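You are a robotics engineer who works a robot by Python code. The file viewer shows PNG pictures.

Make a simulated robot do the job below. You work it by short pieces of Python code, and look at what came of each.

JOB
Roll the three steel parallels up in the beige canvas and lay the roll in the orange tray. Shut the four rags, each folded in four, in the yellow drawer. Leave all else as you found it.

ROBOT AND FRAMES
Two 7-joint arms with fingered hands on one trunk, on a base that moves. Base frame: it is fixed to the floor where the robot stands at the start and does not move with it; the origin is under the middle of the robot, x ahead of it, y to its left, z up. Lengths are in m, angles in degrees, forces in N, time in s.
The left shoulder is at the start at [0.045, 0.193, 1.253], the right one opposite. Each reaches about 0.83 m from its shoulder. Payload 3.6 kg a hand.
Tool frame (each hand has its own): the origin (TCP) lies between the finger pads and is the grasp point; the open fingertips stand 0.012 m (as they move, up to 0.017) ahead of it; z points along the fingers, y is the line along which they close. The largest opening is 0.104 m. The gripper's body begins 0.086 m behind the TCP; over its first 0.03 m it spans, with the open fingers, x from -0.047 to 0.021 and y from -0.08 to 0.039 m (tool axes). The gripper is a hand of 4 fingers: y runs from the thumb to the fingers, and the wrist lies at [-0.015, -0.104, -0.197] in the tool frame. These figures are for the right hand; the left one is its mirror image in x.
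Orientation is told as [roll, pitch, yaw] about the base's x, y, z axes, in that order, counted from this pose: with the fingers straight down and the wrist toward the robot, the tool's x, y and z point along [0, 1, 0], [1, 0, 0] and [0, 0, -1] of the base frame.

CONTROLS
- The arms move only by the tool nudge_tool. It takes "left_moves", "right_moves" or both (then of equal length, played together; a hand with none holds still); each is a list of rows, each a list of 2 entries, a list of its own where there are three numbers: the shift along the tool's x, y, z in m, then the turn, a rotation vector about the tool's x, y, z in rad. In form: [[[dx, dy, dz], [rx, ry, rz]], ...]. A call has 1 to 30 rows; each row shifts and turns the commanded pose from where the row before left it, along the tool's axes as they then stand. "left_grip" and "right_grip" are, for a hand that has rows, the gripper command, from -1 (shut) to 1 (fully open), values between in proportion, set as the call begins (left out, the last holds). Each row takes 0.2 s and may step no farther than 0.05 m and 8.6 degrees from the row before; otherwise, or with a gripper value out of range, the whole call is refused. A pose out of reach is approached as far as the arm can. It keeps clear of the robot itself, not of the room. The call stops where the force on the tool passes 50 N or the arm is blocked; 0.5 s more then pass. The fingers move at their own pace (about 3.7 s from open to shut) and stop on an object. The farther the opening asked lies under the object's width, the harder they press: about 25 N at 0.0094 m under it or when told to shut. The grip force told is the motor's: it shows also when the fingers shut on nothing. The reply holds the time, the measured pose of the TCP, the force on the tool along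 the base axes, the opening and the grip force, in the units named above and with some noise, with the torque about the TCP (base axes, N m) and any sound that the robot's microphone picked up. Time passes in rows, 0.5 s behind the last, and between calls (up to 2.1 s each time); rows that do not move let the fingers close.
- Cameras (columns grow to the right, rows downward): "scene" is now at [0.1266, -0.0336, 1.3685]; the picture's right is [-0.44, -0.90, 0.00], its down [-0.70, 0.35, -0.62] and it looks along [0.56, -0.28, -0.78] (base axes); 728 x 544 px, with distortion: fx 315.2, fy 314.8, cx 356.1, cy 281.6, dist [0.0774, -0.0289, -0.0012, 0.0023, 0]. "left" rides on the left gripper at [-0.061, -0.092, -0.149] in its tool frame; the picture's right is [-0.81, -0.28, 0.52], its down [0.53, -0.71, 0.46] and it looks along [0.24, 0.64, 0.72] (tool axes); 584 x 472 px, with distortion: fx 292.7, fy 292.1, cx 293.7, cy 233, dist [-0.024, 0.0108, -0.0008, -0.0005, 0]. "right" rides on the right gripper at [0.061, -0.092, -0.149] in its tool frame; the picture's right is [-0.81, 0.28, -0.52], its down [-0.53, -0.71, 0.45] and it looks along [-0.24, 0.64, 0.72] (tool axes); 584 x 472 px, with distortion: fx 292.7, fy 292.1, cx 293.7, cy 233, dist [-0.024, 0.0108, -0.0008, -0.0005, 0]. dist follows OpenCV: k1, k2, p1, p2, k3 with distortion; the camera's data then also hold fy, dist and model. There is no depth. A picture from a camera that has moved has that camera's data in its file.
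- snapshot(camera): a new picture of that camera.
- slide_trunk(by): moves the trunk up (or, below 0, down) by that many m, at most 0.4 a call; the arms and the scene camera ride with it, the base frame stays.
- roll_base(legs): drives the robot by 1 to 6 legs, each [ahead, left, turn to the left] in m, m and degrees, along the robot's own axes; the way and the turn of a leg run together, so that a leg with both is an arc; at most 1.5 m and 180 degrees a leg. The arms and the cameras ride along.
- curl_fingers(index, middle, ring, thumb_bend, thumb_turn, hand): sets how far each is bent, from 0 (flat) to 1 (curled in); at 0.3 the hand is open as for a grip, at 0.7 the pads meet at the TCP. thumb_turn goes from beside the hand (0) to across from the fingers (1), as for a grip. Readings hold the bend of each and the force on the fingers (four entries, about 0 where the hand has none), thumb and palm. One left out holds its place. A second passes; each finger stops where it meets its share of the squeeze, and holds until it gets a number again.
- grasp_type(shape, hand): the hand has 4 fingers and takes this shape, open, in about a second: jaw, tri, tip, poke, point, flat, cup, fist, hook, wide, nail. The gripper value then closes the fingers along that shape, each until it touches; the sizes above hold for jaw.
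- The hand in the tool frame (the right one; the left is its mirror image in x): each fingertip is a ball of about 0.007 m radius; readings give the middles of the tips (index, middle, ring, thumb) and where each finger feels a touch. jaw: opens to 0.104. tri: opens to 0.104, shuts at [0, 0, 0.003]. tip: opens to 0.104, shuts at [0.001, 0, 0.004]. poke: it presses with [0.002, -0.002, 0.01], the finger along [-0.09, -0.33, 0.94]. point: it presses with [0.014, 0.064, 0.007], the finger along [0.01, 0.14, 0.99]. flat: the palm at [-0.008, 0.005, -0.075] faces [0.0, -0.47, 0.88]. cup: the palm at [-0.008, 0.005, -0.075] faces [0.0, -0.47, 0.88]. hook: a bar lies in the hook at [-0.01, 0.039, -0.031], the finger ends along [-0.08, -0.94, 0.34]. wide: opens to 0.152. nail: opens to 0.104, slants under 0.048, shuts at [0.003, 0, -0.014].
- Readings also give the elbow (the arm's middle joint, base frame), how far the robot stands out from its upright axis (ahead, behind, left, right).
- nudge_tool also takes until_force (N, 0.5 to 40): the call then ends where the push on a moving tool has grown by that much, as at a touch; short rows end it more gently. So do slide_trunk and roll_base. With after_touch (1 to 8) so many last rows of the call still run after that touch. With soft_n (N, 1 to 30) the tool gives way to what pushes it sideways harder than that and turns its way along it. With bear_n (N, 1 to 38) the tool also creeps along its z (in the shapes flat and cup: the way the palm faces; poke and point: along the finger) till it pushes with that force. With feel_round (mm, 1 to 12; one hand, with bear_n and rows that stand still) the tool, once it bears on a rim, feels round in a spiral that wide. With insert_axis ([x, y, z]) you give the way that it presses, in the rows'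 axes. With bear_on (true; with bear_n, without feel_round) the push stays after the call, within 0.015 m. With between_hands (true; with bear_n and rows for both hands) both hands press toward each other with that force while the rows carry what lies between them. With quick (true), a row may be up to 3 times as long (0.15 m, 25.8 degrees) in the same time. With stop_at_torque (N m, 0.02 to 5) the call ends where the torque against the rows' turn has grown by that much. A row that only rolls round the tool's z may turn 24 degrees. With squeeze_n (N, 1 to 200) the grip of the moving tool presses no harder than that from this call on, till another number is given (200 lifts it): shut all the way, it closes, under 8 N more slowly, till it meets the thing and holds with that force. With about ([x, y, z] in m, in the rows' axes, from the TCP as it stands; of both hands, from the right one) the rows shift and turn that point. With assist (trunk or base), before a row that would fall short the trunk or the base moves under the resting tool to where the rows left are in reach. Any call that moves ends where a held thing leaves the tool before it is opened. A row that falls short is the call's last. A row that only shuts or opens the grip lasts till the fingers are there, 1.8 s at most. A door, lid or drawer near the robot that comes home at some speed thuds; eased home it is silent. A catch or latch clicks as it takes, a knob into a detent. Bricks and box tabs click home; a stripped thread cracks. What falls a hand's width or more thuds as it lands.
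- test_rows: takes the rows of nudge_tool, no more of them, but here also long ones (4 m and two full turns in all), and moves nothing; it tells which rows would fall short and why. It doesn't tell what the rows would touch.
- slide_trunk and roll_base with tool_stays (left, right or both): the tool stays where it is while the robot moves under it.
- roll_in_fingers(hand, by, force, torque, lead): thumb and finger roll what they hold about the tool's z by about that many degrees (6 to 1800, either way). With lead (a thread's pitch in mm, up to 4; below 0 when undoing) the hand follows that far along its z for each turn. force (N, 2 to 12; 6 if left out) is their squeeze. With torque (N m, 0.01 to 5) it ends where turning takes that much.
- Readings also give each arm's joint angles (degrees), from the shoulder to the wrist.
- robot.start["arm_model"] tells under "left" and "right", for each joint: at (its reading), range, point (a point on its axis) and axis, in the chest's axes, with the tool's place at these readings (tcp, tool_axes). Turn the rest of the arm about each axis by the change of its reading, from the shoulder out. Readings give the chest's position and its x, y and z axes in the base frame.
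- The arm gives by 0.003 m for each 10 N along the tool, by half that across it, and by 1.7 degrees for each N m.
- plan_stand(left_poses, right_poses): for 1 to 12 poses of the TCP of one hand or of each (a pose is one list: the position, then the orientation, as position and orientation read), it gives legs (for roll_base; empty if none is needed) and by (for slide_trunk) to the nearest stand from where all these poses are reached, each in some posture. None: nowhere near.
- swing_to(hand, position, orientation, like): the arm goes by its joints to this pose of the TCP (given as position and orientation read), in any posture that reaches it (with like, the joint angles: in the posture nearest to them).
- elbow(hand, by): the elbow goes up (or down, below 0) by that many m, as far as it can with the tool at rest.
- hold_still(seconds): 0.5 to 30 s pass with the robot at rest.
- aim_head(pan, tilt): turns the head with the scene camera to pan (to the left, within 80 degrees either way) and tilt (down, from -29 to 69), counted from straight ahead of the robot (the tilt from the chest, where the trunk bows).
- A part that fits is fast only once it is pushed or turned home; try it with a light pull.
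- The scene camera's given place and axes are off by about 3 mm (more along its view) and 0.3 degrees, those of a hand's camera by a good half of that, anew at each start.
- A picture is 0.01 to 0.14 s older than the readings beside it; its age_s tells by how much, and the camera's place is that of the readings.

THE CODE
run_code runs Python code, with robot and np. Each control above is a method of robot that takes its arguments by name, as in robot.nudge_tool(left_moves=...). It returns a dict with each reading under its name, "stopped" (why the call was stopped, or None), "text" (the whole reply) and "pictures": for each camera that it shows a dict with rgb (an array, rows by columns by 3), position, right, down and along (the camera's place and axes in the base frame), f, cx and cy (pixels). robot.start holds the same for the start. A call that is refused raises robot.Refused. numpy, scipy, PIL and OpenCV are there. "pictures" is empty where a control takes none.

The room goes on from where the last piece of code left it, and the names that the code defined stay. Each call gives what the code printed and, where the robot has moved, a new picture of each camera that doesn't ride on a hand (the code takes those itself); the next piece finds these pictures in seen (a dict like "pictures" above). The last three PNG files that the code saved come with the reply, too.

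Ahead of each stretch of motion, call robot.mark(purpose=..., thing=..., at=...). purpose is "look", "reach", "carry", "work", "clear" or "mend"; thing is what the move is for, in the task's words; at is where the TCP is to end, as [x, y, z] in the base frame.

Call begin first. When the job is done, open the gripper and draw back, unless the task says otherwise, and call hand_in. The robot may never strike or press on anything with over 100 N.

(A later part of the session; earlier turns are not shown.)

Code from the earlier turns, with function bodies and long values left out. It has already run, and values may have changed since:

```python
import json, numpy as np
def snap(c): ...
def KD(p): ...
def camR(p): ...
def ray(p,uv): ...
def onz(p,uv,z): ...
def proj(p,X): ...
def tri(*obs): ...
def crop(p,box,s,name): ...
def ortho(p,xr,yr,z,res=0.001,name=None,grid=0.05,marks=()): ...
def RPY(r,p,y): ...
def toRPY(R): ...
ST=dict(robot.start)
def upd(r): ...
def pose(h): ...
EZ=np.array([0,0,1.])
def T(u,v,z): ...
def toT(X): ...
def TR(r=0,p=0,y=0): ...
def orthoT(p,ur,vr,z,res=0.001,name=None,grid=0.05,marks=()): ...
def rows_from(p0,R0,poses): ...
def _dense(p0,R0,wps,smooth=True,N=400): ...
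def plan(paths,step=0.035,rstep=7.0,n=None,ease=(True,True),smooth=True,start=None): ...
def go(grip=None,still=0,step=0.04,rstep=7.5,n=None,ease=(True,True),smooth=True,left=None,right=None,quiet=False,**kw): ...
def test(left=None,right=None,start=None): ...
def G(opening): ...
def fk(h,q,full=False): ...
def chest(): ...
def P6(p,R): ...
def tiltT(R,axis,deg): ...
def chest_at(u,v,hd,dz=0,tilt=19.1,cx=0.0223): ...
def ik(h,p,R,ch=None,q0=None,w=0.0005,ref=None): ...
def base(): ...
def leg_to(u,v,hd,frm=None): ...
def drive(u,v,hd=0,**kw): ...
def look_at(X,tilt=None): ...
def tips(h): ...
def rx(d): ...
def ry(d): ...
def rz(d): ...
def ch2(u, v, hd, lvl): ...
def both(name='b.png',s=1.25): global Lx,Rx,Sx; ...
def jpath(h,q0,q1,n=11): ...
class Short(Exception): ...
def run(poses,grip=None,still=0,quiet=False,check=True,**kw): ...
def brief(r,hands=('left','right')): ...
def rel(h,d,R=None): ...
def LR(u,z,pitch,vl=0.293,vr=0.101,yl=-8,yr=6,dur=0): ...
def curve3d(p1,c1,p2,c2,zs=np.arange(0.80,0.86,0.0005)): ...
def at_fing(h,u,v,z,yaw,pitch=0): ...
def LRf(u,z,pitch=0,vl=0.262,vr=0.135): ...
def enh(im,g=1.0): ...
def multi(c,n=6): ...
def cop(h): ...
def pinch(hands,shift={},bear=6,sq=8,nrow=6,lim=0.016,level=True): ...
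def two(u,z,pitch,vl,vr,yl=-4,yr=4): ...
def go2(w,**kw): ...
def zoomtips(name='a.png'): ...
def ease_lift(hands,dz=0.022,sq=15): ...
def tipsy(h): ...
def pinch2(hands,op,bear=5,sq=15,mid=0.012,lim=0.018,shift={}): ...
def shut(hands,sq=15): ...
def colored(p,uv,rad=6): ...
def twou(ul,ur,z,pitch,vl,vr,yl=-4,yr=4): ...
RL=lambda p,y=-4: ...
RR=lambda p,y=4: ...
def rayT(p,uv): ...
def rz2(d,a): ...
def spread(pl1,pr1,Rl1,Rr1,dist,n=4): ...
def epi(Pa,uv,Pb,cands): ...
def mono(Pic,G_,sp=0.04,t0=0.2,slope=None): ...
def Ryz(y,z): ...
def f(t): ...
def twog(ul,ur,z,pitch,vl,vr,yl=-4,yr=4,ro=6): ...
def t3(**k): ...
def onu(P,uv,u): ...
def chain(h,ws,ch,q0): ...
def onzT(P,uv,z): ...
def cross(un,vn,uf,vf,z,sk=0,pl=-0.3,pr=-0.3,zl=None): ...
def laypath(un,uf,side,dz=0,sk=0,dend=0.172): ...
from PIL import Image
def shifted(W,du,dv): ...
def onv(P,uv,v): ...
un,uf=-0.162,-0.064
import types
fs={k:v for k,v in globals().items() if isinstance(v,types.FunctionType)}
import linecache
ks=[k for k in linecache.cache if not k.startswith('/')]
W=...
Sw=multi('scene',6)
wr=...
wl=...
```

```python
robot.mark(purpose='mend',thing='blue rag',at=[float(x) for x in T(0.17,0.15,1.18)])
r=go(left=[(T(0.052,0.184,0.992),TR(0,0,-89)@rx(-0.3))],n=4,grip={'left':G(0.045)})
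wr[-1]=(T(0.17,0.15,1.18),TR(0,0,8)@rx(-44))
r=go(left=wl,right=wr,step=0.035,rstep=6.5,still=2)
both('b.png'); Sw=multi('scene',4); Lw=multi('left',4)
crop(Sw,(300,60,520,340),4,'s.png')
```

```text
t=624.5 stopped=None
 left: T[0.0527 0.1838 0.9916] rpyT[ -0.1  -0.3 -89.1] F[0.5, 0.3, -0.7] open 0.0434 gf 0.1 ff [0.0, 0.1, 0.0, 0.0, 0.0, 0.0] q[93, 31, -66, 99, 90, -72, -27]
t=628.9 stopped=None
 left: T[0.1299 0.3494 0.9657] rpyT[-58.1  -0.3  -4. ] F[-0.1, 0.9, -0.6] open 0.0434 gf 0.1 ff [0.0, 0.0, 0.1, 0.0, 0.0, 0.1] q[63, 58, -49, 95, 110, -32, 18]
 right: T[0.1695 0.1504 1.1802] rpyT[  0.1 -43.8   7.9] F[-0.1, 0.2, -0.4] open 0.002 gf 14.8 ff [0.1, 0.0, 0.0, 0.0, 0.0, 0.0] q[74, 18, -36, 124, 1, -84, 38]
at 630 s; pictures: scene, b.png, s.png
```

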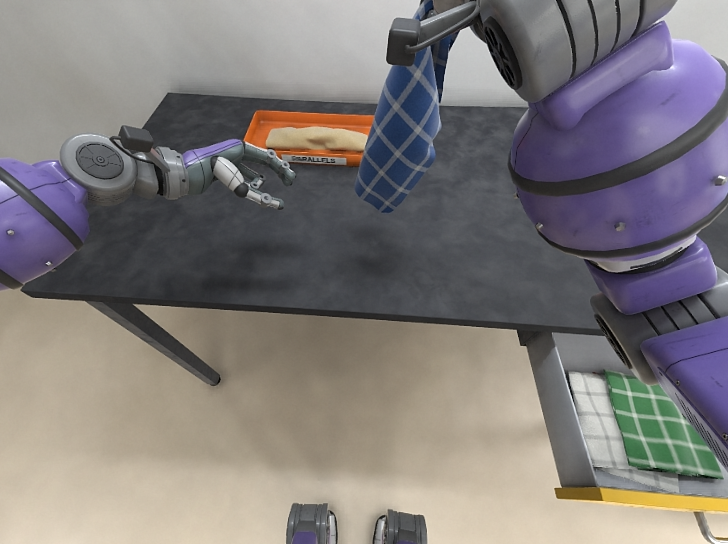

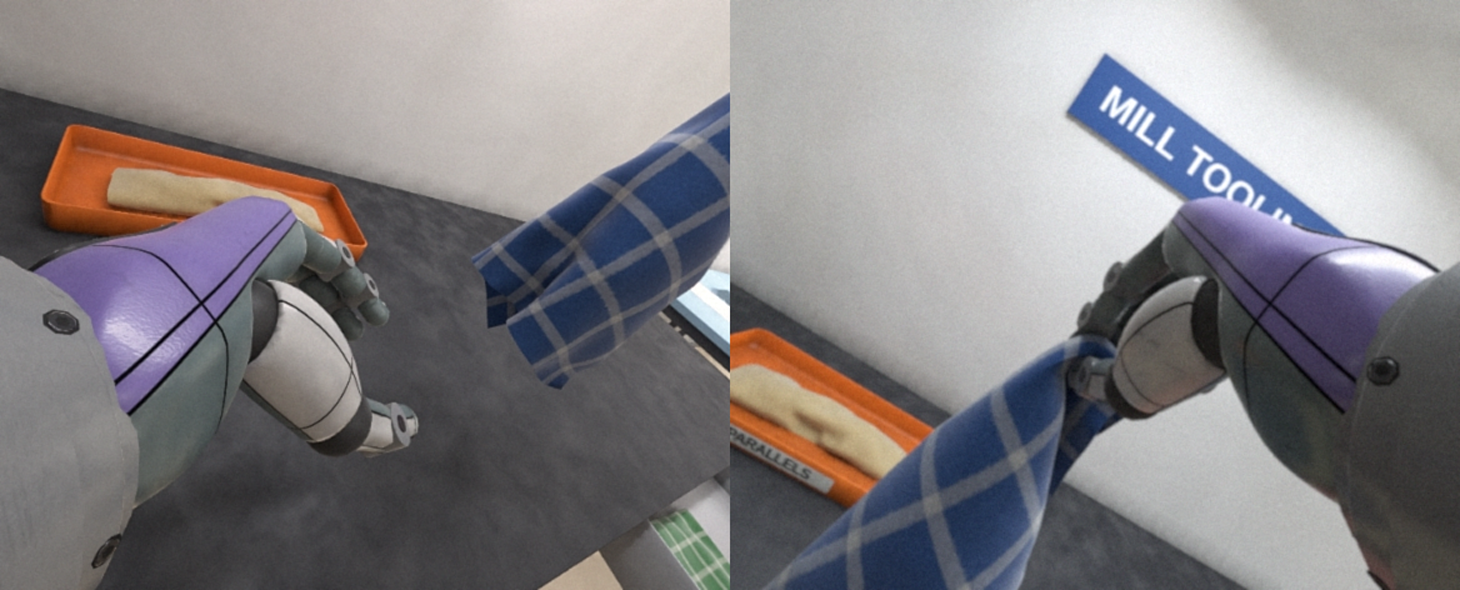

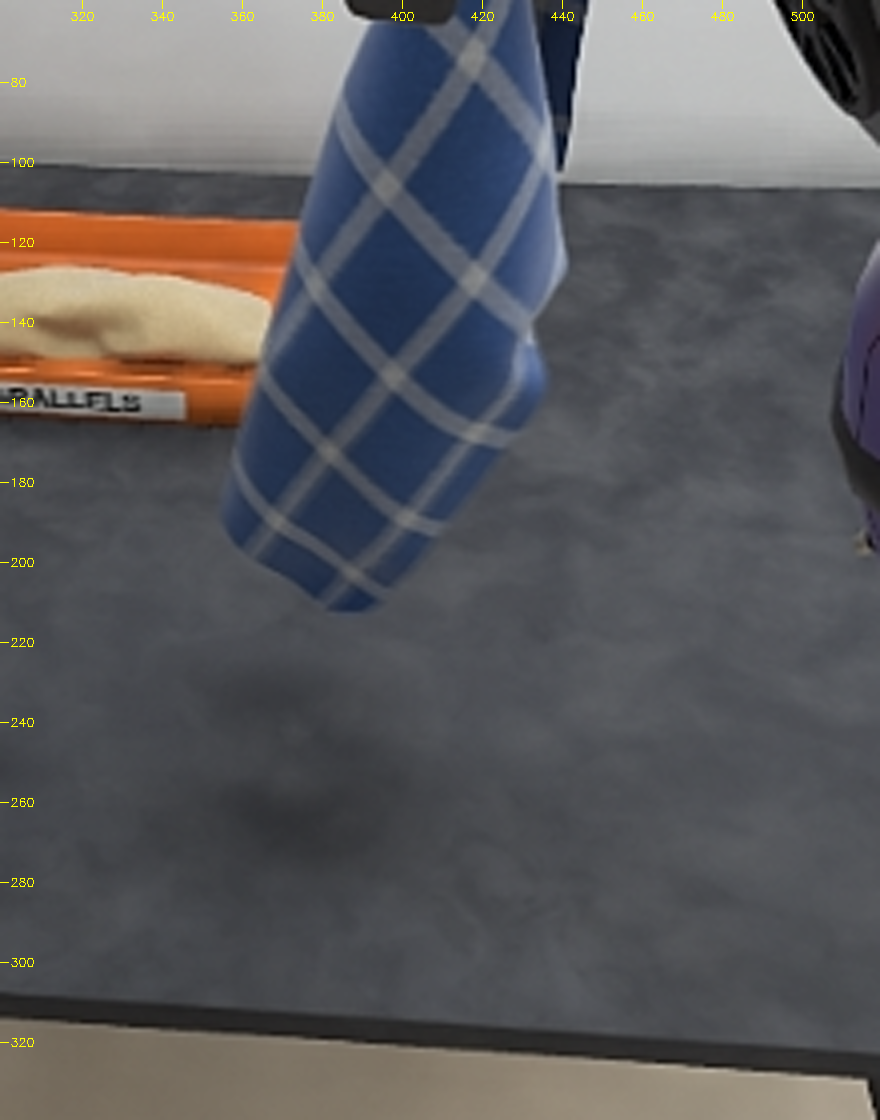

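```python
Lw=multi('left',8); Sw=multi('scene',8); Rw=multi('right',4)
a=crop(Lw,(360,60,584,330),4,None); Image.fromarray(enh(a)).save('c1.png')
a=crop(Sw,(340,110,460,225),8,None); Image.fromarray(enh(a)).save('c2.png')
```

```text
at 630 s; pictures: c1.png, c2.png
```

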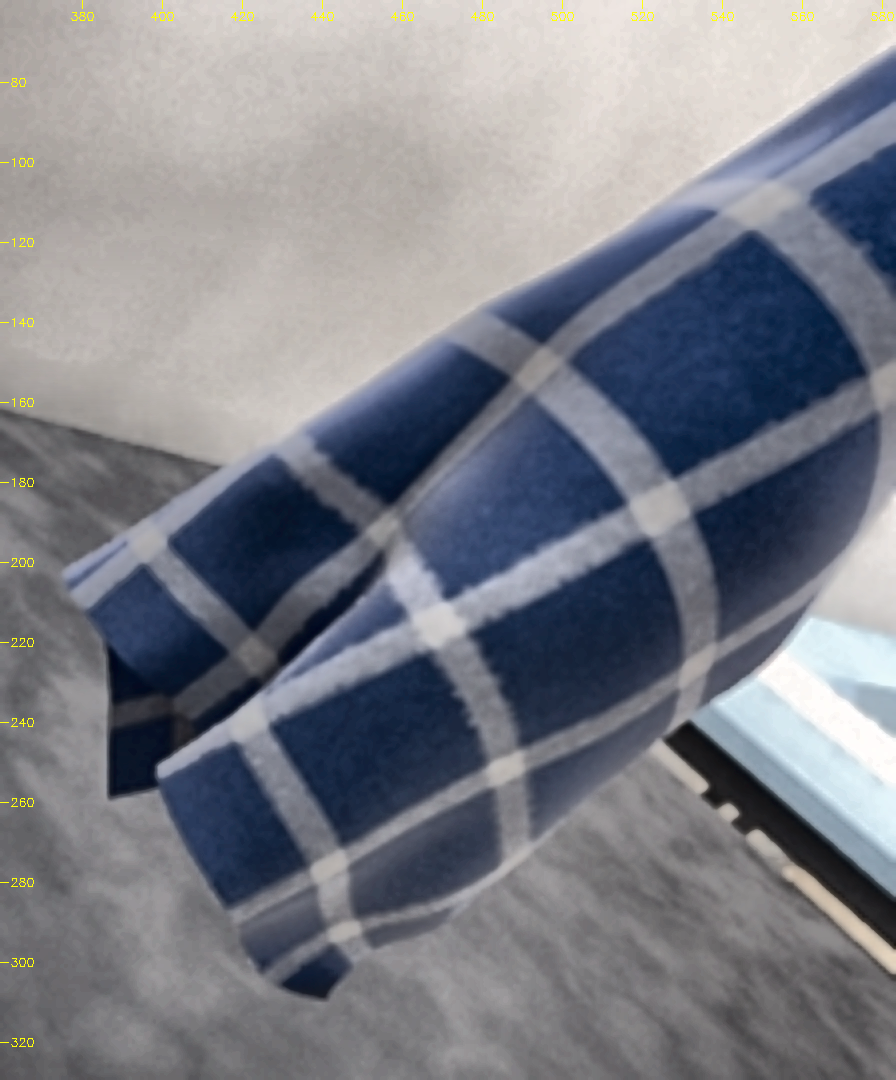

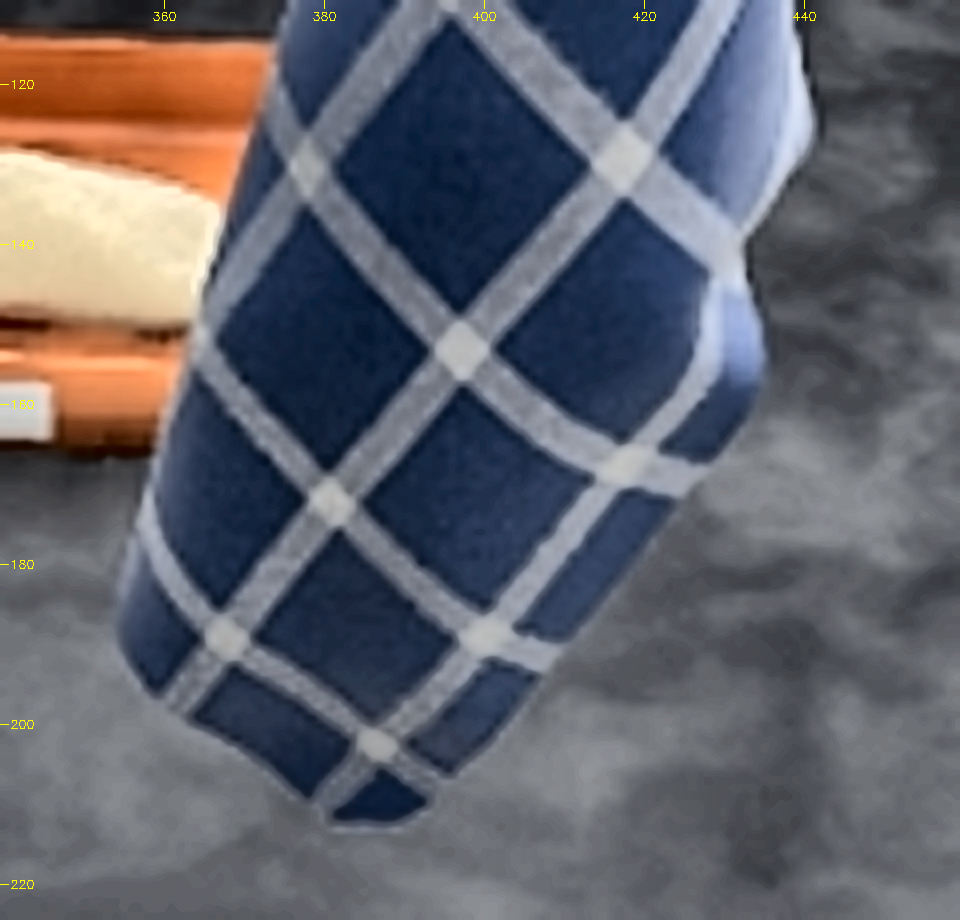

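```python
P={}
for n,s,l in[('X1',(386.5,202.5),(445,292.5)),('tip',(387,212.5),(441,309)),('X2',(368,189),(441.5,277)),('X3',(358,173),(421,239)),('Y2',(380.5,172),(485,252)),('Y3',(365,153),(469,215)),('Y1',(400,189),(486,276)),('e1',(379.5,210.5),(426,304)),('e2',(361,198),(418,288)),('Z2',(397,153),(533,227))]:
    P[n]=t3(S=s,L=l); print(n,P[n])
G_={(0,3):(424,224),(1,3):(456,191),(2,3):(494,151),(3,3):(550,111),(0,2):(421,239),(1,2):(469,215),(2,2):(524,187),(0,4):(397,196),(1,4):(431,174),(0,1):(441.5,277),(1,1):(485,252),(2,1):(533,227)}
c,Pm=mono(Lw,G_,t0=0.27); print(c); 
for k,v in Pm.items(): print(k,v.round(3))
o,d=rayT(Lw,(387,259)); print([ (o+d*t).round(3) for t in(0.30,0.33,0.36,0.39)])
```

```text
X1 (array([0.1232, 0.1803, 0.9547]), [0.001, 0.001])
tip (array([0.1148, 0.1781, 0.9402]), [0.0005, 0.0005])
X2 (array([0.1257, 0.2115, 0.9777]), [0.0005, 0.0005])
X3 (array([0.152 , 0.229 , 0.9904]), [0.0042, 0.0042])
Y2 (array([0.1241, 0.1941, 1.012 ]), [0.0007, 0.0007])
Y3 (array([0.1438, 0.2188, 1.0296]), [0.0021, 0.0021])
Y1 (array([0.1177, 0.1626, 0.9876]), [0.0005, 0.0005])
e1 (array([0.1229, 0.1904, 0.9368]), [0.0012, 0.0012])
e2 (array([0.1273, 0.2221, 0.9586]), [0.0016, 0.0016])
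Z2 (array([0.1222, 0.1738, 1.0448]), [0.0002, 0.0002])
4.566628995534293e-05
(0, 3) [0.177 0.201 0.992]
(1, 3) [0.179 0.197 1.032]
(2, 3) [0.179 0.195 1.073]
(3, 3) [0.17  0.192 1.112]
(0, 2) [0.153 0.233 0.995]
(1, 2) [0.145 0.219 1.031]
(2, 2) [0.14  0.201 1.066]
(0, 4) [0.216 0.207 0.993]
(1, 4) [0.216 0.187 1.025]
(0, 1) [0.126 0.211 0.978]
(1, 1) [0.126 0.189 1.011]
(2, 1) [0.123 0.17  1.044]
[array([0.17, 0.22, 0.95]), array([0.182, 0.198, 0.935]), array([0.195, 0.175, 0.92 ]), array([0.207, 0.152, 0.905])]
at 630 s; pictures: none, as the robot has not moved
```

```python
RLn=Ryz((1,0,0),(0,-np.cos(np.radians(16)),np.sin(np.radians(16))))
c0=np.array([0.122,0.181,0.960+0.04]); tgt=T(*c0)
wl=[(tgt-0.10*RLn[:,2]+0.003*EZ,TR(0,0,-2)@ry(-88)),(tgt-0.045*RLn[:,2],RLn)]
wr=[(T(0.17,0.15,1.207),TR(0,0,8)@rx(-44)),(T(0.17,0.15,1.22),TR(0,0,8)@rx(-44))]
print(chain('left',wl+[(tgt,RLn)],None,None),chain('right',wr,None,None))
q=ik('left',tgt,RLn)[0]; cp,cR=chest(); print([toT(cp+cR@p).round(3) for p in fk('left',q,True)[2]])
test(left=wl+[(tgt,RLn)],right=wr+wr[-1:])
```

```text
[([44, 39, -29, 91, 129, -32, 3], 0.0, 0.0), ([38, 22, -23, 87, 136, -34, -6], 0.0, 0.0), ([40, 19, -27, 89, 133, -28, -5], 0.0, 0.0)] [([78, 17, -35, 123, 4, -87, 37], 0.0, 0.0), ([80, 17, -34, 122, 5, -88, 36], 0.0, 0.0)]
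[array([-0.356,  0.319,  1.214]), array([-0.357,  0.387,  1.214]), array([-0.334,  0.416,  1.128]), array([-0.254,  0.472,  0.93 ]), array([-0.163,  0.443,  0.911]), array([0.015, 0.364, 0.928]), array([0.047, 0.321, 0.94 ])]
every row is in reach
at 630 s; pictures: scene
```

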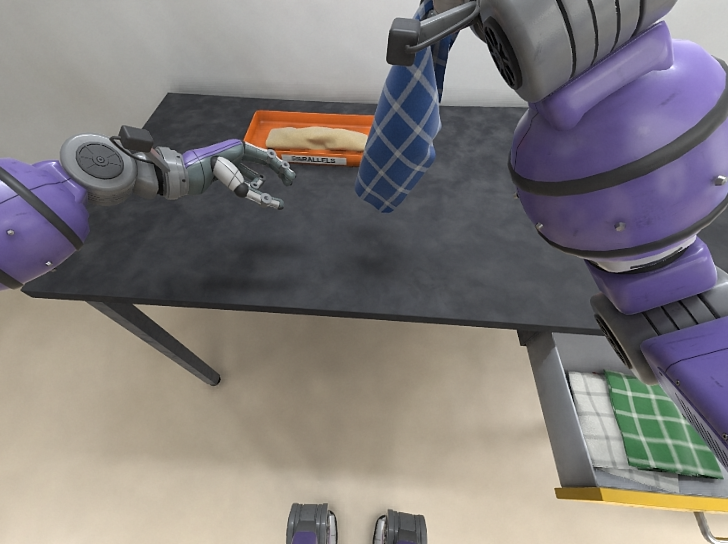

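```python
robot.mark(purpose='mend',thing='blue rag',at=[float(x) for x in tgt])
wr=[(T(0.17,0.15,1.207),TR(0,0,8)@rx(-44)),(T(0.17,0.15,1.22),TR(0,0,8)@rx(-44))]
r=go(left=wl,right=wr,grip={'left':G(0.03)},step=0.025,rstep=6,still=2)
Lw=multi('left',5); Sw=multi('scene',5)
a=crop(Lw,(250,170,460,380),4,None); b=crop(Sw,(310,110,430,230),7,None)
Image.fromarray(np.hstack([enh(a),enh(b)])).save('a.png'); print([toT(t).round(3) for t in tips('left')])
print(np.round(proj(Lw,T(0.1232,0.1803,0.9947)),1),np.round(proj(Sw,T(0.1232,0.1803,0.9947)),1))
```

```text
t=632.6 stopped=None
 left: T[0.1223 0.2247 0.9871] rpyT[-105.8    0.1    0.1] F[-0.1, 1.2, -0.2] open 0.0304 gf 0.0 ff [0.0, 0.0, 0.1, 0.1, 0.0, 0.1] q[39, 24, -25, 87, 139, -32, -8]
 right: T[0.1705 0.15   1.2196] rpyT[  0.  -44.3   8. ] F[0.0, 0.4, -0.3] open 0.002 gf 14.8 ff [0.0, 0.0, 0.0, 0.0, 0.0, 0.0] q[80, 17, -34, 122, 5, -88, 37]
[array([0.144, 0.224, 0.997]), array([0.144, 0.219, 0.98 ]), array([0.115, 0.271, 0.948]), array([0.099, 0.222, 0.987])]
[321.7 310. ] [389.  181.7]
at 633 s; pictures: scene, a.png
```

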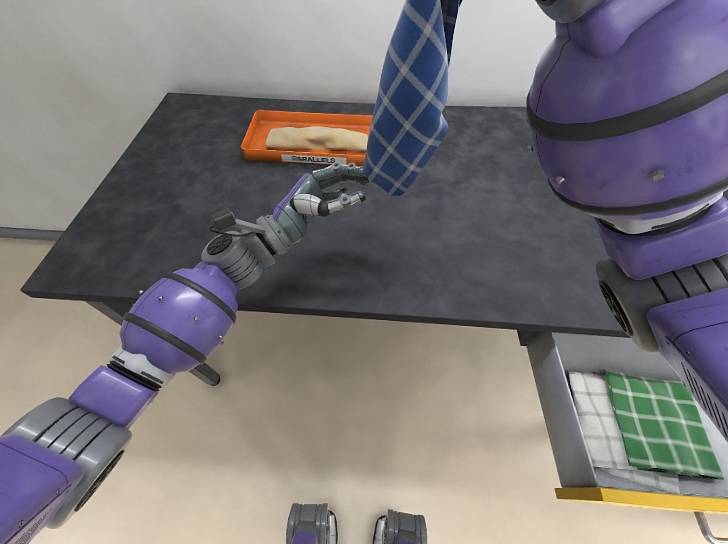

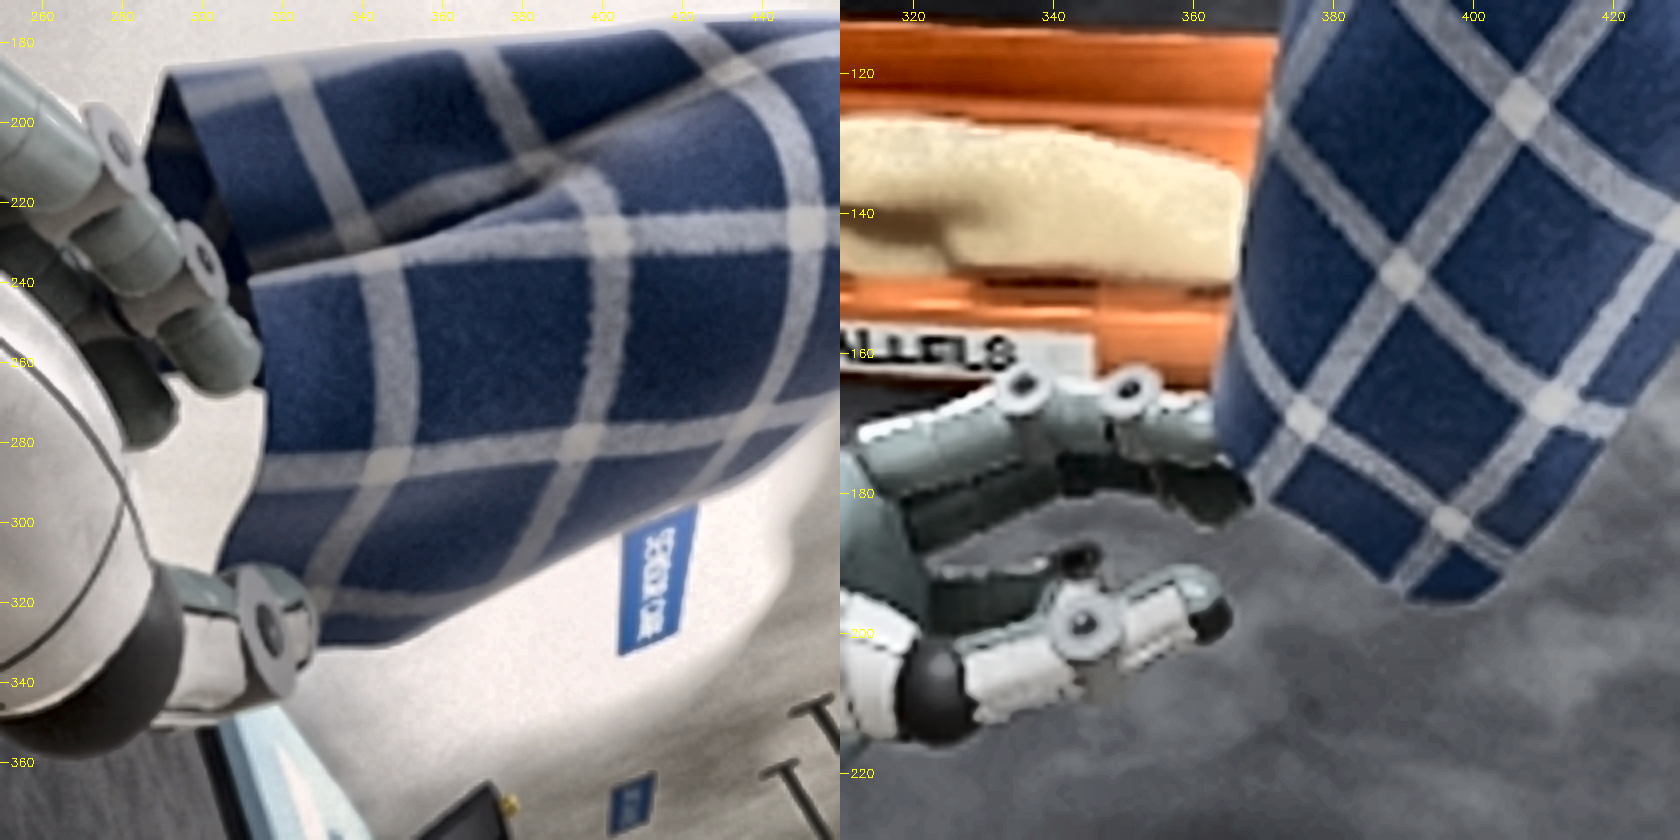

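```python
print(t3(L=(330,320),S=(397,184)),t3(L=(347,285),S=(376,169.5)),t3(L=(395,280),S=(390,149)),t3(L=(315,287),S=(369,180)))
L2=snap('left'); S2_=snap('scene')
a=crop(L2,(250,170,460,380),4,None); b=crop(S2_,(310,110,430,230),7,None)
Image.fromarray(np.hstack([enh(a),enh(b)])).save('a.png')
```

```text
(array([0.118 , 0.1685, 0.9966]), [0.0008, 0.0008]) (array([0.1226, 0.2015, 1.0172]), [0.0011, 0.0011]) (array([0.1209, 0.1843, 1.0514]), [0.0006, 0.0006]) (array([0.1249, 0.2111, 0.9966]), [0.0015, 0.0015])
at 633 s; pictures: a.png
```

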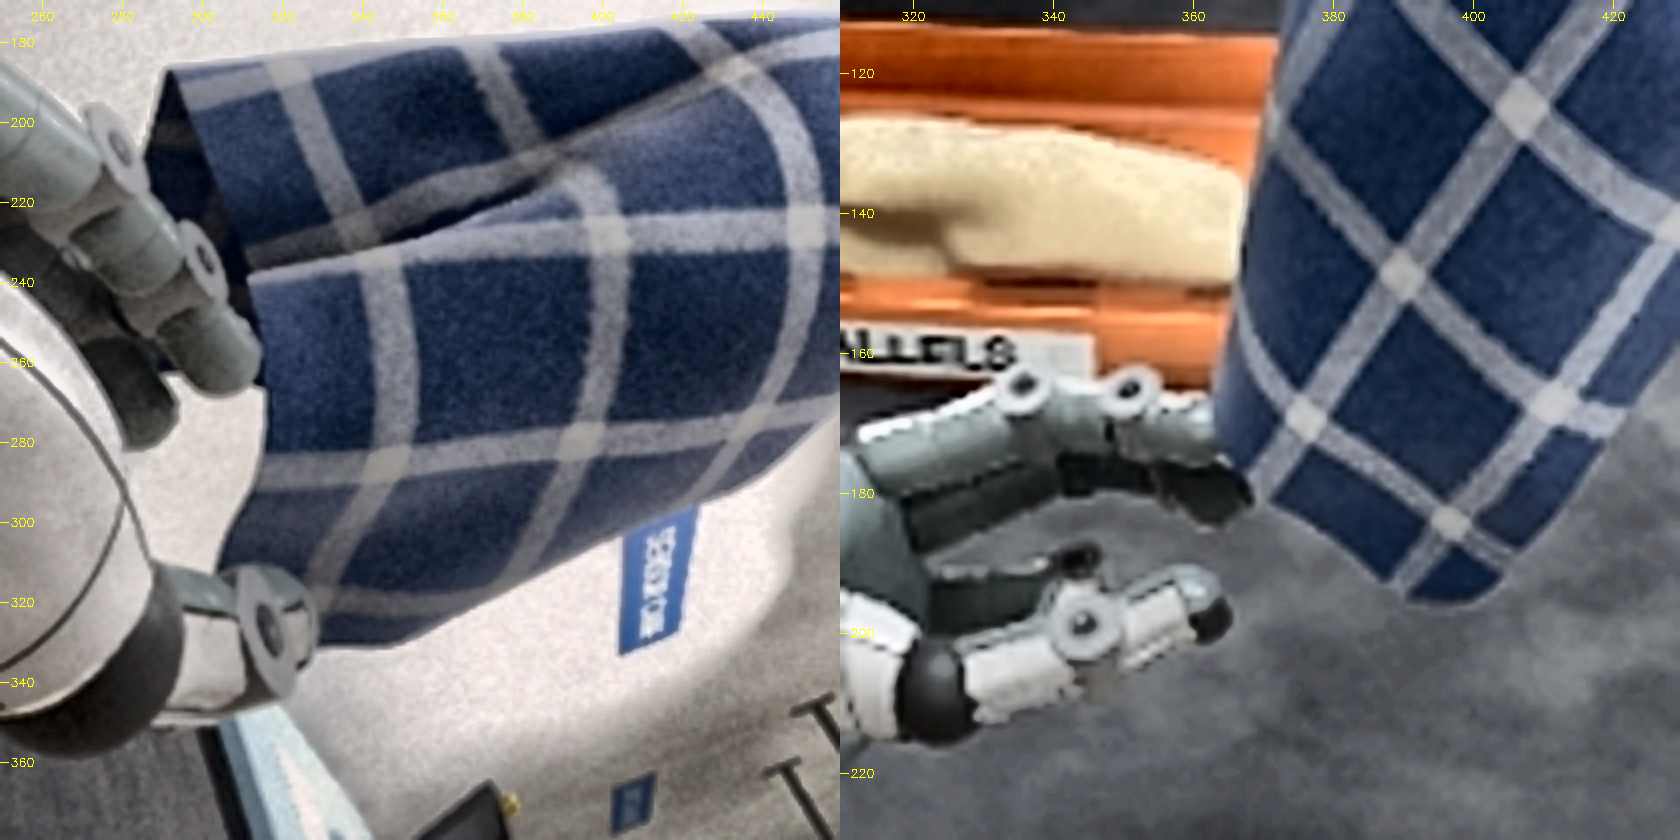

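```python
tgt=T(0.120,0.172,0.997)
r=go(left=[(tgt,RLn)],step=0.014)
Lw=multi('left',3); Sw=multi('scene',3)
a=crop(Lw,(250,170,460,380),4,None); b=crop(Sw,(330,110,450,230),7,None)
Image.fromarray(np.hstack([enh(a),enh(b)])).save('a.png'); print([toT(t).round(3) for t in tips('left')])
```

```text
t=634.4 stopped=None
 left: T[0.1192 0.1714 0.9963] rpyT[-105.7    0.1    0.1] F[0.0, 1.0, -0.2] open 0.0304 gf 0.0 ff [0.0, 0.0, 0.0, 0.0, 0.0, 0.1] q[41, 20, -31, 89, 137, -25, -8]
[array([0.141, 0.171, 1.006]), array([0.141, 0.166, 0.99 ]), array([0.112, 0.217, 0.957]), array([0.096, 0.169, 0.996])]
at 635 s; pictures: scene, a.png
```

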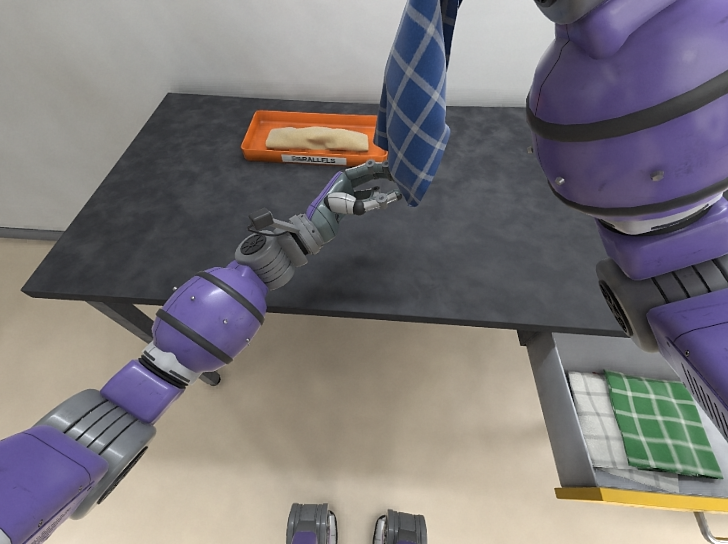

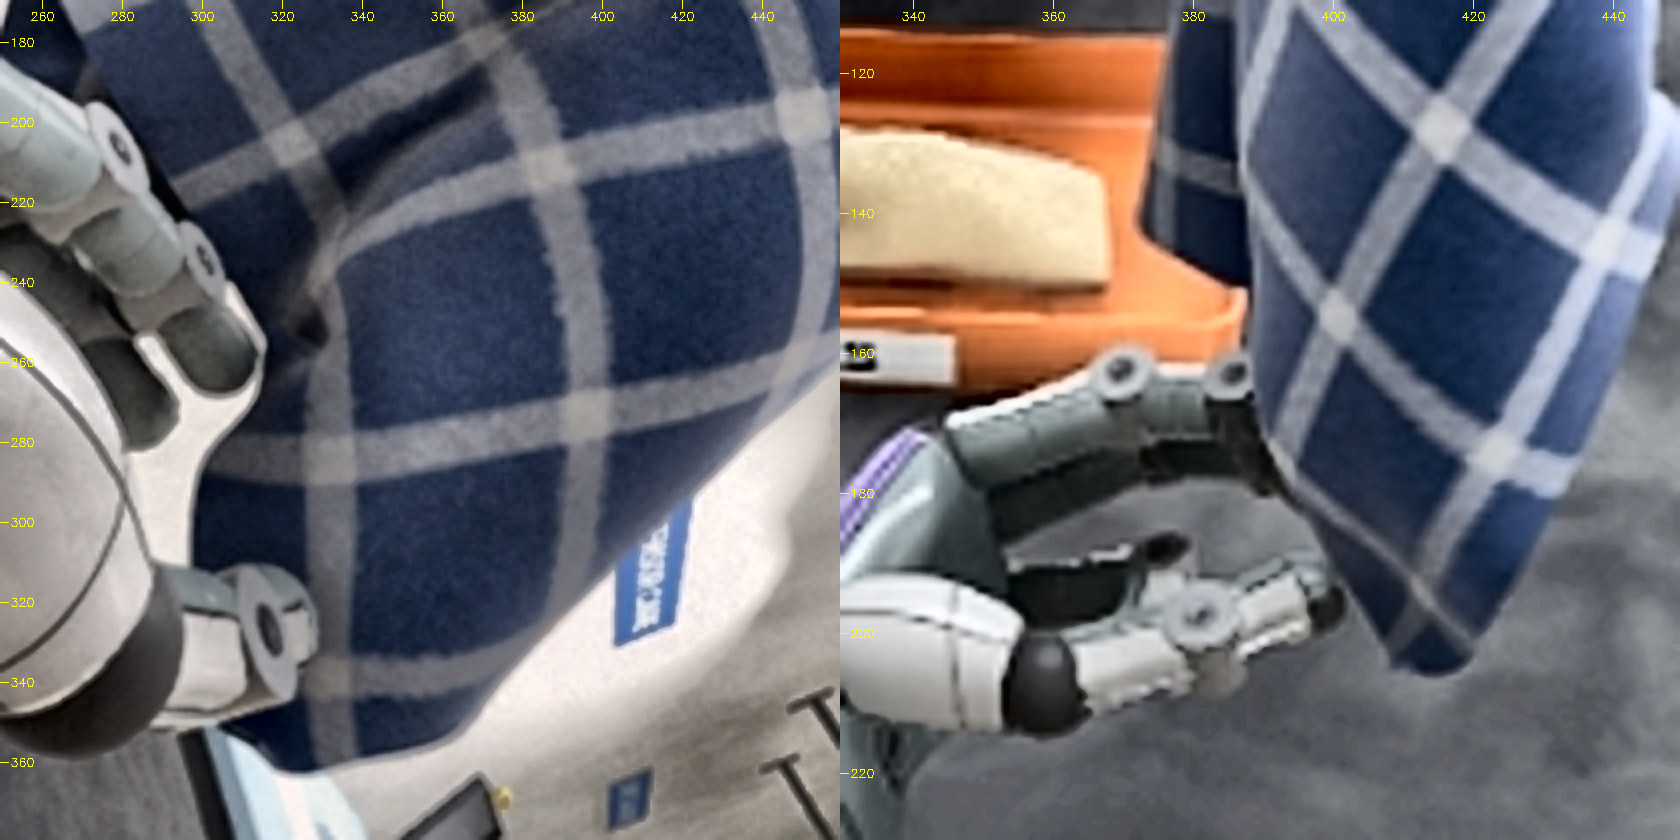

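```python
for n,l,s in[('X1',(333,339),(412,194)),('X2',(332,284),(392.5,175)),('Y1',(388,332),(423.5,175)),('Y2',(396,274),(401,154.5)),('tip',(322,362),(415,206))]:
    print(n,t3(L=l,S=s))
p,R=pose('left'); print(toT(p))
print([onu(Lw,q,0.115) for q in[(298,300),(303,280),(314,262)]])
```

```text
X1 (array([0.0897, 0.1476, 1.0047]), [0.0011, 0.0011])
X2 (array([0.1103, 0.177 , 1.018 ]), [0.0001, 0.0001])
Y1 (array([0.0853, 0.1377, 1.0394]), [0.0004, 0.0004])
Y2 (array([0.1045, 0.1695, 1.0551]), [0.0001, 0.0001])
tip (array([0.0805, 0.1414, 0.9922]), [0.002, 0.002])
[0.1192 0.1714 0.9963]
[array([0.115 , 0.1659, 0.9946]), array([0.115 , 0.1859, 1.0035]), array([0.115 , 0.1987, 1.0135])]
at 635 s; pictures: none, as the robot has not moved
```

```python
RLn=Ryz((1,0,0),(0,-np.cos(np.radians(28)),np.sin(np.radians(28))))
r=go(left=[(T(0.119,0.173,0.985),RLn)],step=0.012,rstep=4,still=4)
Lw=multi('left',3); Sw=multi('scene',3)
a=crop(Lw,(250,170,460,380),4,None); b=crop(Sw,(330,110,450,230),7,None)
Image.fromarray(np.hstack([enh(a),enh(b)])).save('a.png'); print([toT(t).round(3) for t in tips('left')])
```

```text
t=637.3 stopped=None
 left: T[0.1191 0.1727 0.9854] rpyT[-118.2   -0.1   -0.2] F[-0.2, 1.2, 0.0] open 0.0304 gf 0.0 ff [0.0, 0.0, 0.0, 0.0, 0.1, 0.0] q[37, 9, -22, 78, 144, -39, -17]
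[array([0.141, 0.174, 0.995]), array([0.141, 0.166, 0.98 ]), array([0.112, 0.209, 0.937]), array([0.095, 0.17 , 0.986])]
at 637 s; pictures: scene, a.png
```

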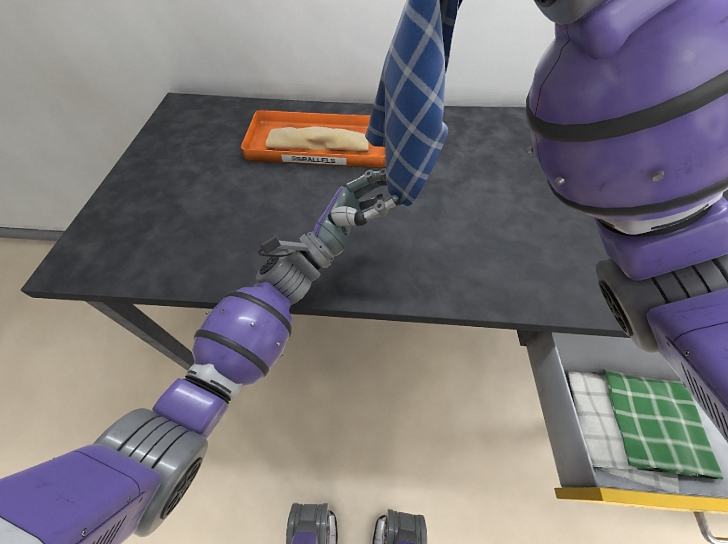

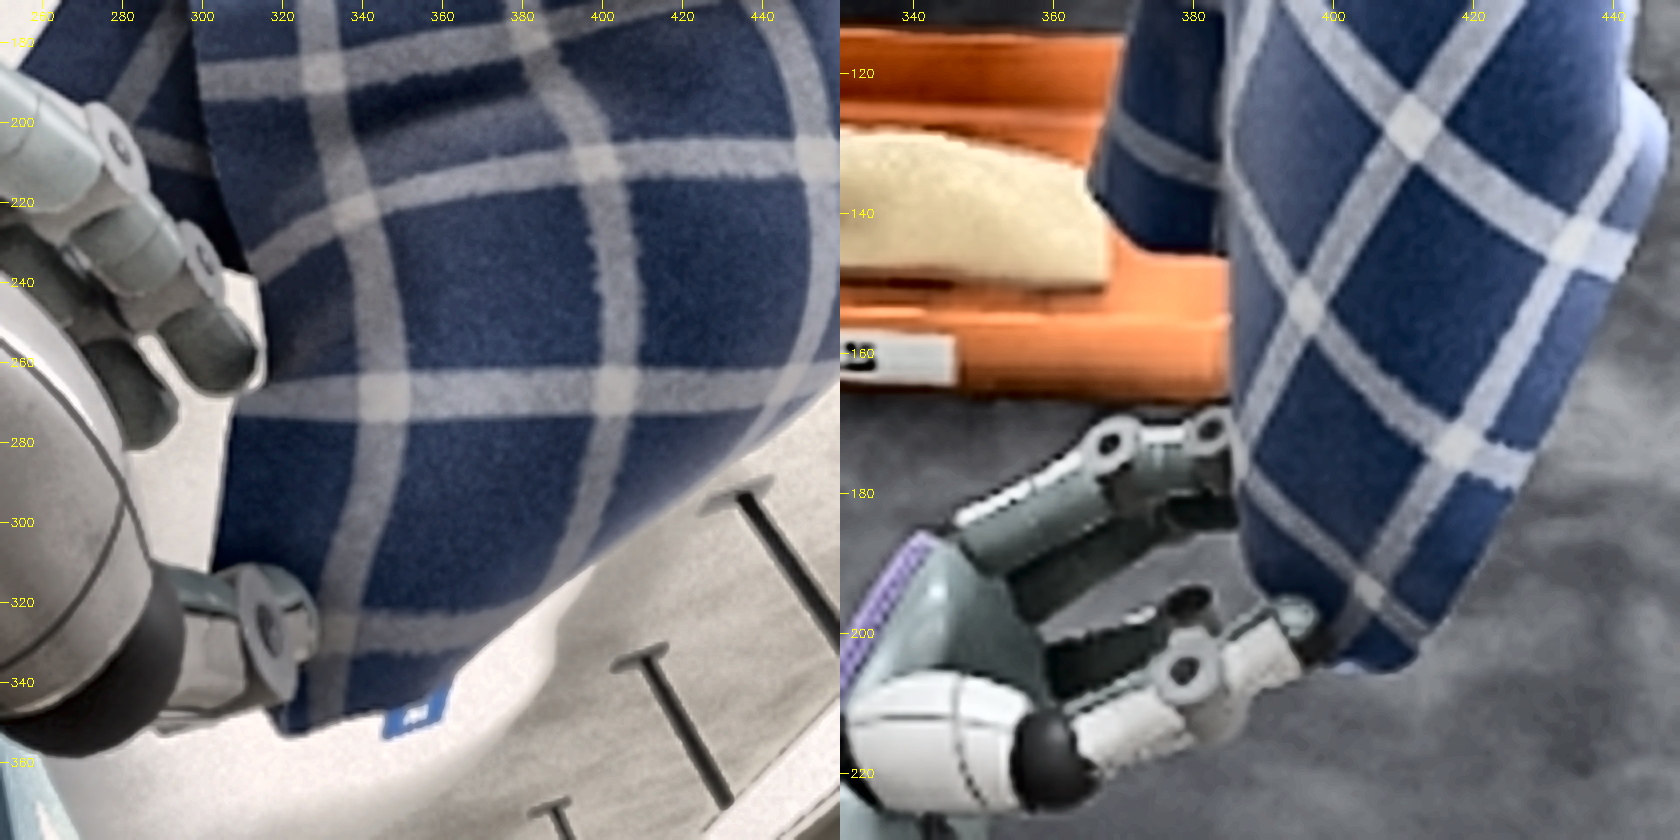

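```python
for n,l,s in[('X1',(335,327),(405,194)),('X2',(346,268),(386.5,176)),('Y1',(383,322),(417.5,173.5)),('Y2',(403,267),(396,153)),('tip',(321,352),(409,205.5))]:
    print(n,t3(L=l,S=s))
G_={(0,0):(335,327),(0,1):(346,268),(0,2):(338,221),(0,3):(330,188),(1,1):(403,267),(1,2):(398,209),(1,3):(381,178),(2,2):(453,210)}
c,Pm=mono(Lw,G_,t0=0.19); print(c)
for k,v in Pm.items(): print(k,v.round(3))
```

```text
X1 (array([0.0936, 0.1573, 1.0009]), [0.0014, 0.0014])
X2 (array([0.1141, 0.1862, 1.0145]), [0.0018, 0.0018])
Y1 (array([0.093 , 0.1449, 1.0356]), [0.0002, 0.0002])
Y2 (array([0.1107, 0.176 , 1.0529]), [0.0001, 0.0001])
tip (array([0.0842, 0.1497, 0.9884]), [0.0015, 0.0015])
1.197075606496207e-05
(0, 0) [0.096 0.153 1.003]
(0, 1) [0.117 0.183 1.017]
(0, 2) [0.156 0.183 1.027]
(0, 3) [0.193 0.18  1.035]
(1, 1) [0.112 0.173 1.054]
(1, 2) [0.146 0.19  1.066]
(1, 3) [0.185 0.185 1.074]
(2, 2) [0.137 0.185 1.104]
at 637 s; pictures: none, as the robot has not moved
```

```python
a_=np.radians(27); t_=np.radians(28)
RLn=Ryz((np.cos(a_),-np.sin(a_),-0.08),(-np.sin(a_)*np.cos(t_),-np.cos(a_)*np.cos(t_),np.sin(t_)))
tgt=T(0.097,0.160,0.997)
print(ik('left',tgt,RLn))
r=go(left=[(T(0.106,0.168,0.987),Ryz((np.cos(a_/2),-np.sin(a_/2),-0.04),(-np.sin(a_/2)*np.cos(t_),-np.cos(a_/2)*np.cos(t_),np.sin(t_)))),(tgt,RLn)],step=0.012,rstep=6,still=1)
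Lw=multi('left',3); Sw=multi('scene',3)
a=crop(Lw,(250,170,460,380),4,None); b=crop(Sw,(330,110,450,230),7,None)
Image.fromarray(np.hstack([enh(a),enh(b)])).save('a.png'); print([toT(t).round(3) for t in tips('left')])
```

```text
(array([ 53.,  14., -33.,  64., 143., -61.,   1.]), 0.0, 0.0, array([-0.19,  0.45,  0.96]))
t=639.0 stopped=None
 left: T[0.097  0.1607 0.9971] rpyT[-118.     3.6  -28.9] F[0.0, 1.1, -0.3] open 0.0304 gf 0.2 ff [0.0, 0.0, 0.0, 0.1, 0.0, 0.0] q[52, 14, -31, 64, 142, -62, 2]
[array([0.117, 0.151, 1.005]), array([0.112, 0.144, 0.99 ]), array([0.106, 0.198, 0.95 ]), array([0.075, 0.17 , 0.999])]
at 640 s; pictures: scene, a.png
```

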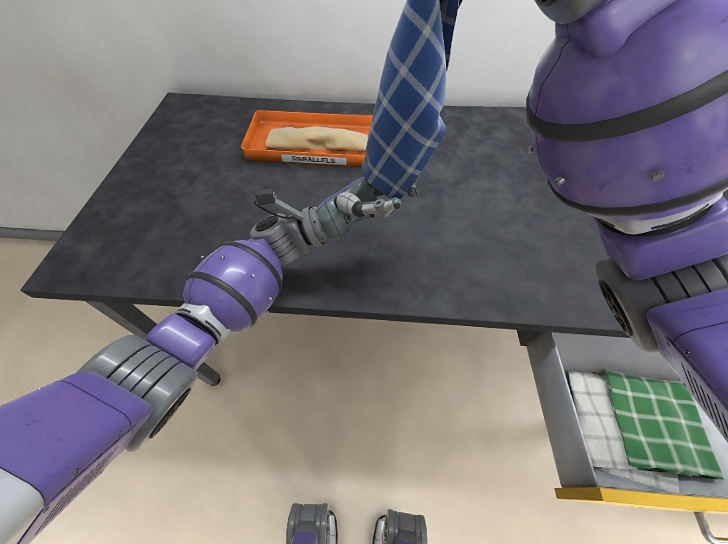

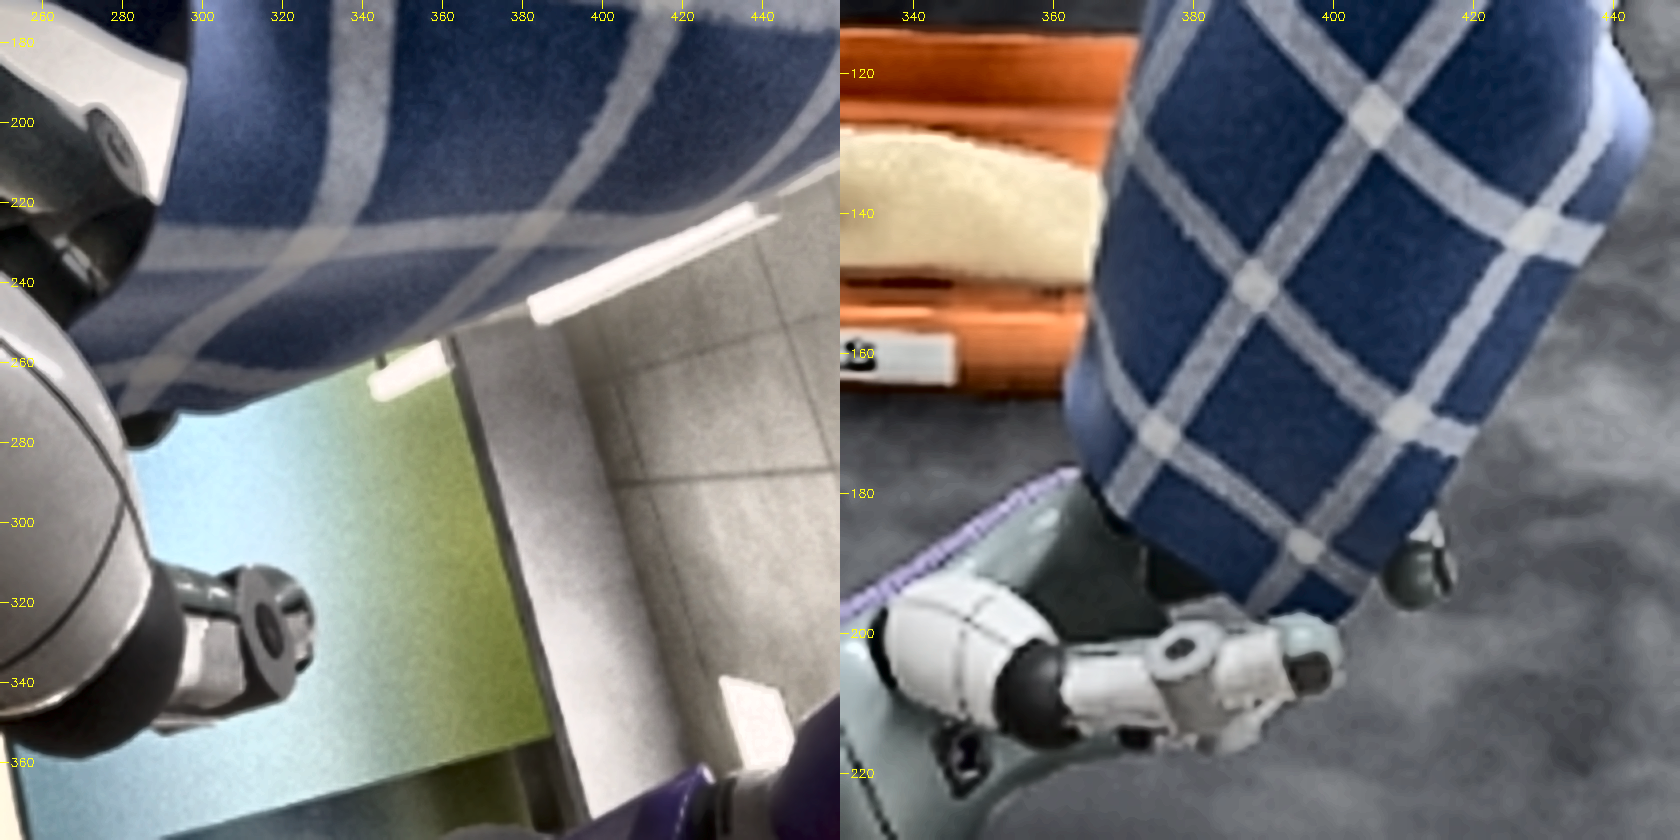

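```python
p,R=pose('left')
for n,l,s in[('X1',(286,264),(396,188)),('X2',(328,231),(375,171.5)),('Y1',(345,259),(410,169)),('Y2',(382,227),(389,150))]:
    o=t3(L=l,S=s); print(n,o,(R.T@(T(*o[0])-p)).round(4))
print(np.array(ST['left_fingertips']).round(4))
```

```text
X1 (array([0.1126, 0.1693, 0.9933]), [0.0004, 0.0004]) [-0.0043  0.0098 -0.0148]
X2 (array([0.12  , 0.2026, 1.0159]), [0.0012, 0.0012]) [-0.039  -0.0012 -0.0334]
Y1 (array([0.1083, 0.1545, 1.032 ]), [0.0013, 0.0013]) [-0.0315  0.0107  0.0167]
Y2 (array([0.1193, 0.1854, 1.051 ]), [0.0004, 0.0004]) [-0.0631  0.0042 -0.0032]
[[-0.0092  0.0219  0.0033]
 [ 0.008   0.0217  0.0035]
 [ 0.0251 -0.0074 -0.0549]
 [ 0.0006 -0.0237  0.0027]]
at 640 s; pictures: none, as the robot has not moved
```

```python
tgt=p+R@np.array([-0.004,0.012,-0.0155])
r=go(left=[(tgt,RLn)],n=4,grip={'left':G(0.014)})
Lw=multi('left',3); Sw=multi('scene',3)
a=crop(Lw,(230,170,440,380),4,None); b=crop(Sw,(330,110,450,230),7,None)
Image.fromarray(np.hstack([enh(a),enh(b)])).save('a.png'); print([toT(t).round(3) for t in tips('left')])
```

```text
t=641.5 stopped=None
 left: T[0.1149 0.1679 0.9932] rpyT[-118.4    3.3  -28.9] F[0.2, 1.0, -0.2] open 0.014 gf 0.1 ff [0.0, 0.1, 0.0, 0.0, 0.0, 0.1] q[55, 11, -28, 56, 139, -67, 1]
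[array([0.126, 0.163, 1.002]), array([0.121, 0.156, 0.986]), array([0.125, 0.205, 0.945]), array([0.103, 0.173, 0.995])]
at 642 s; pictures: scene, a.png
```

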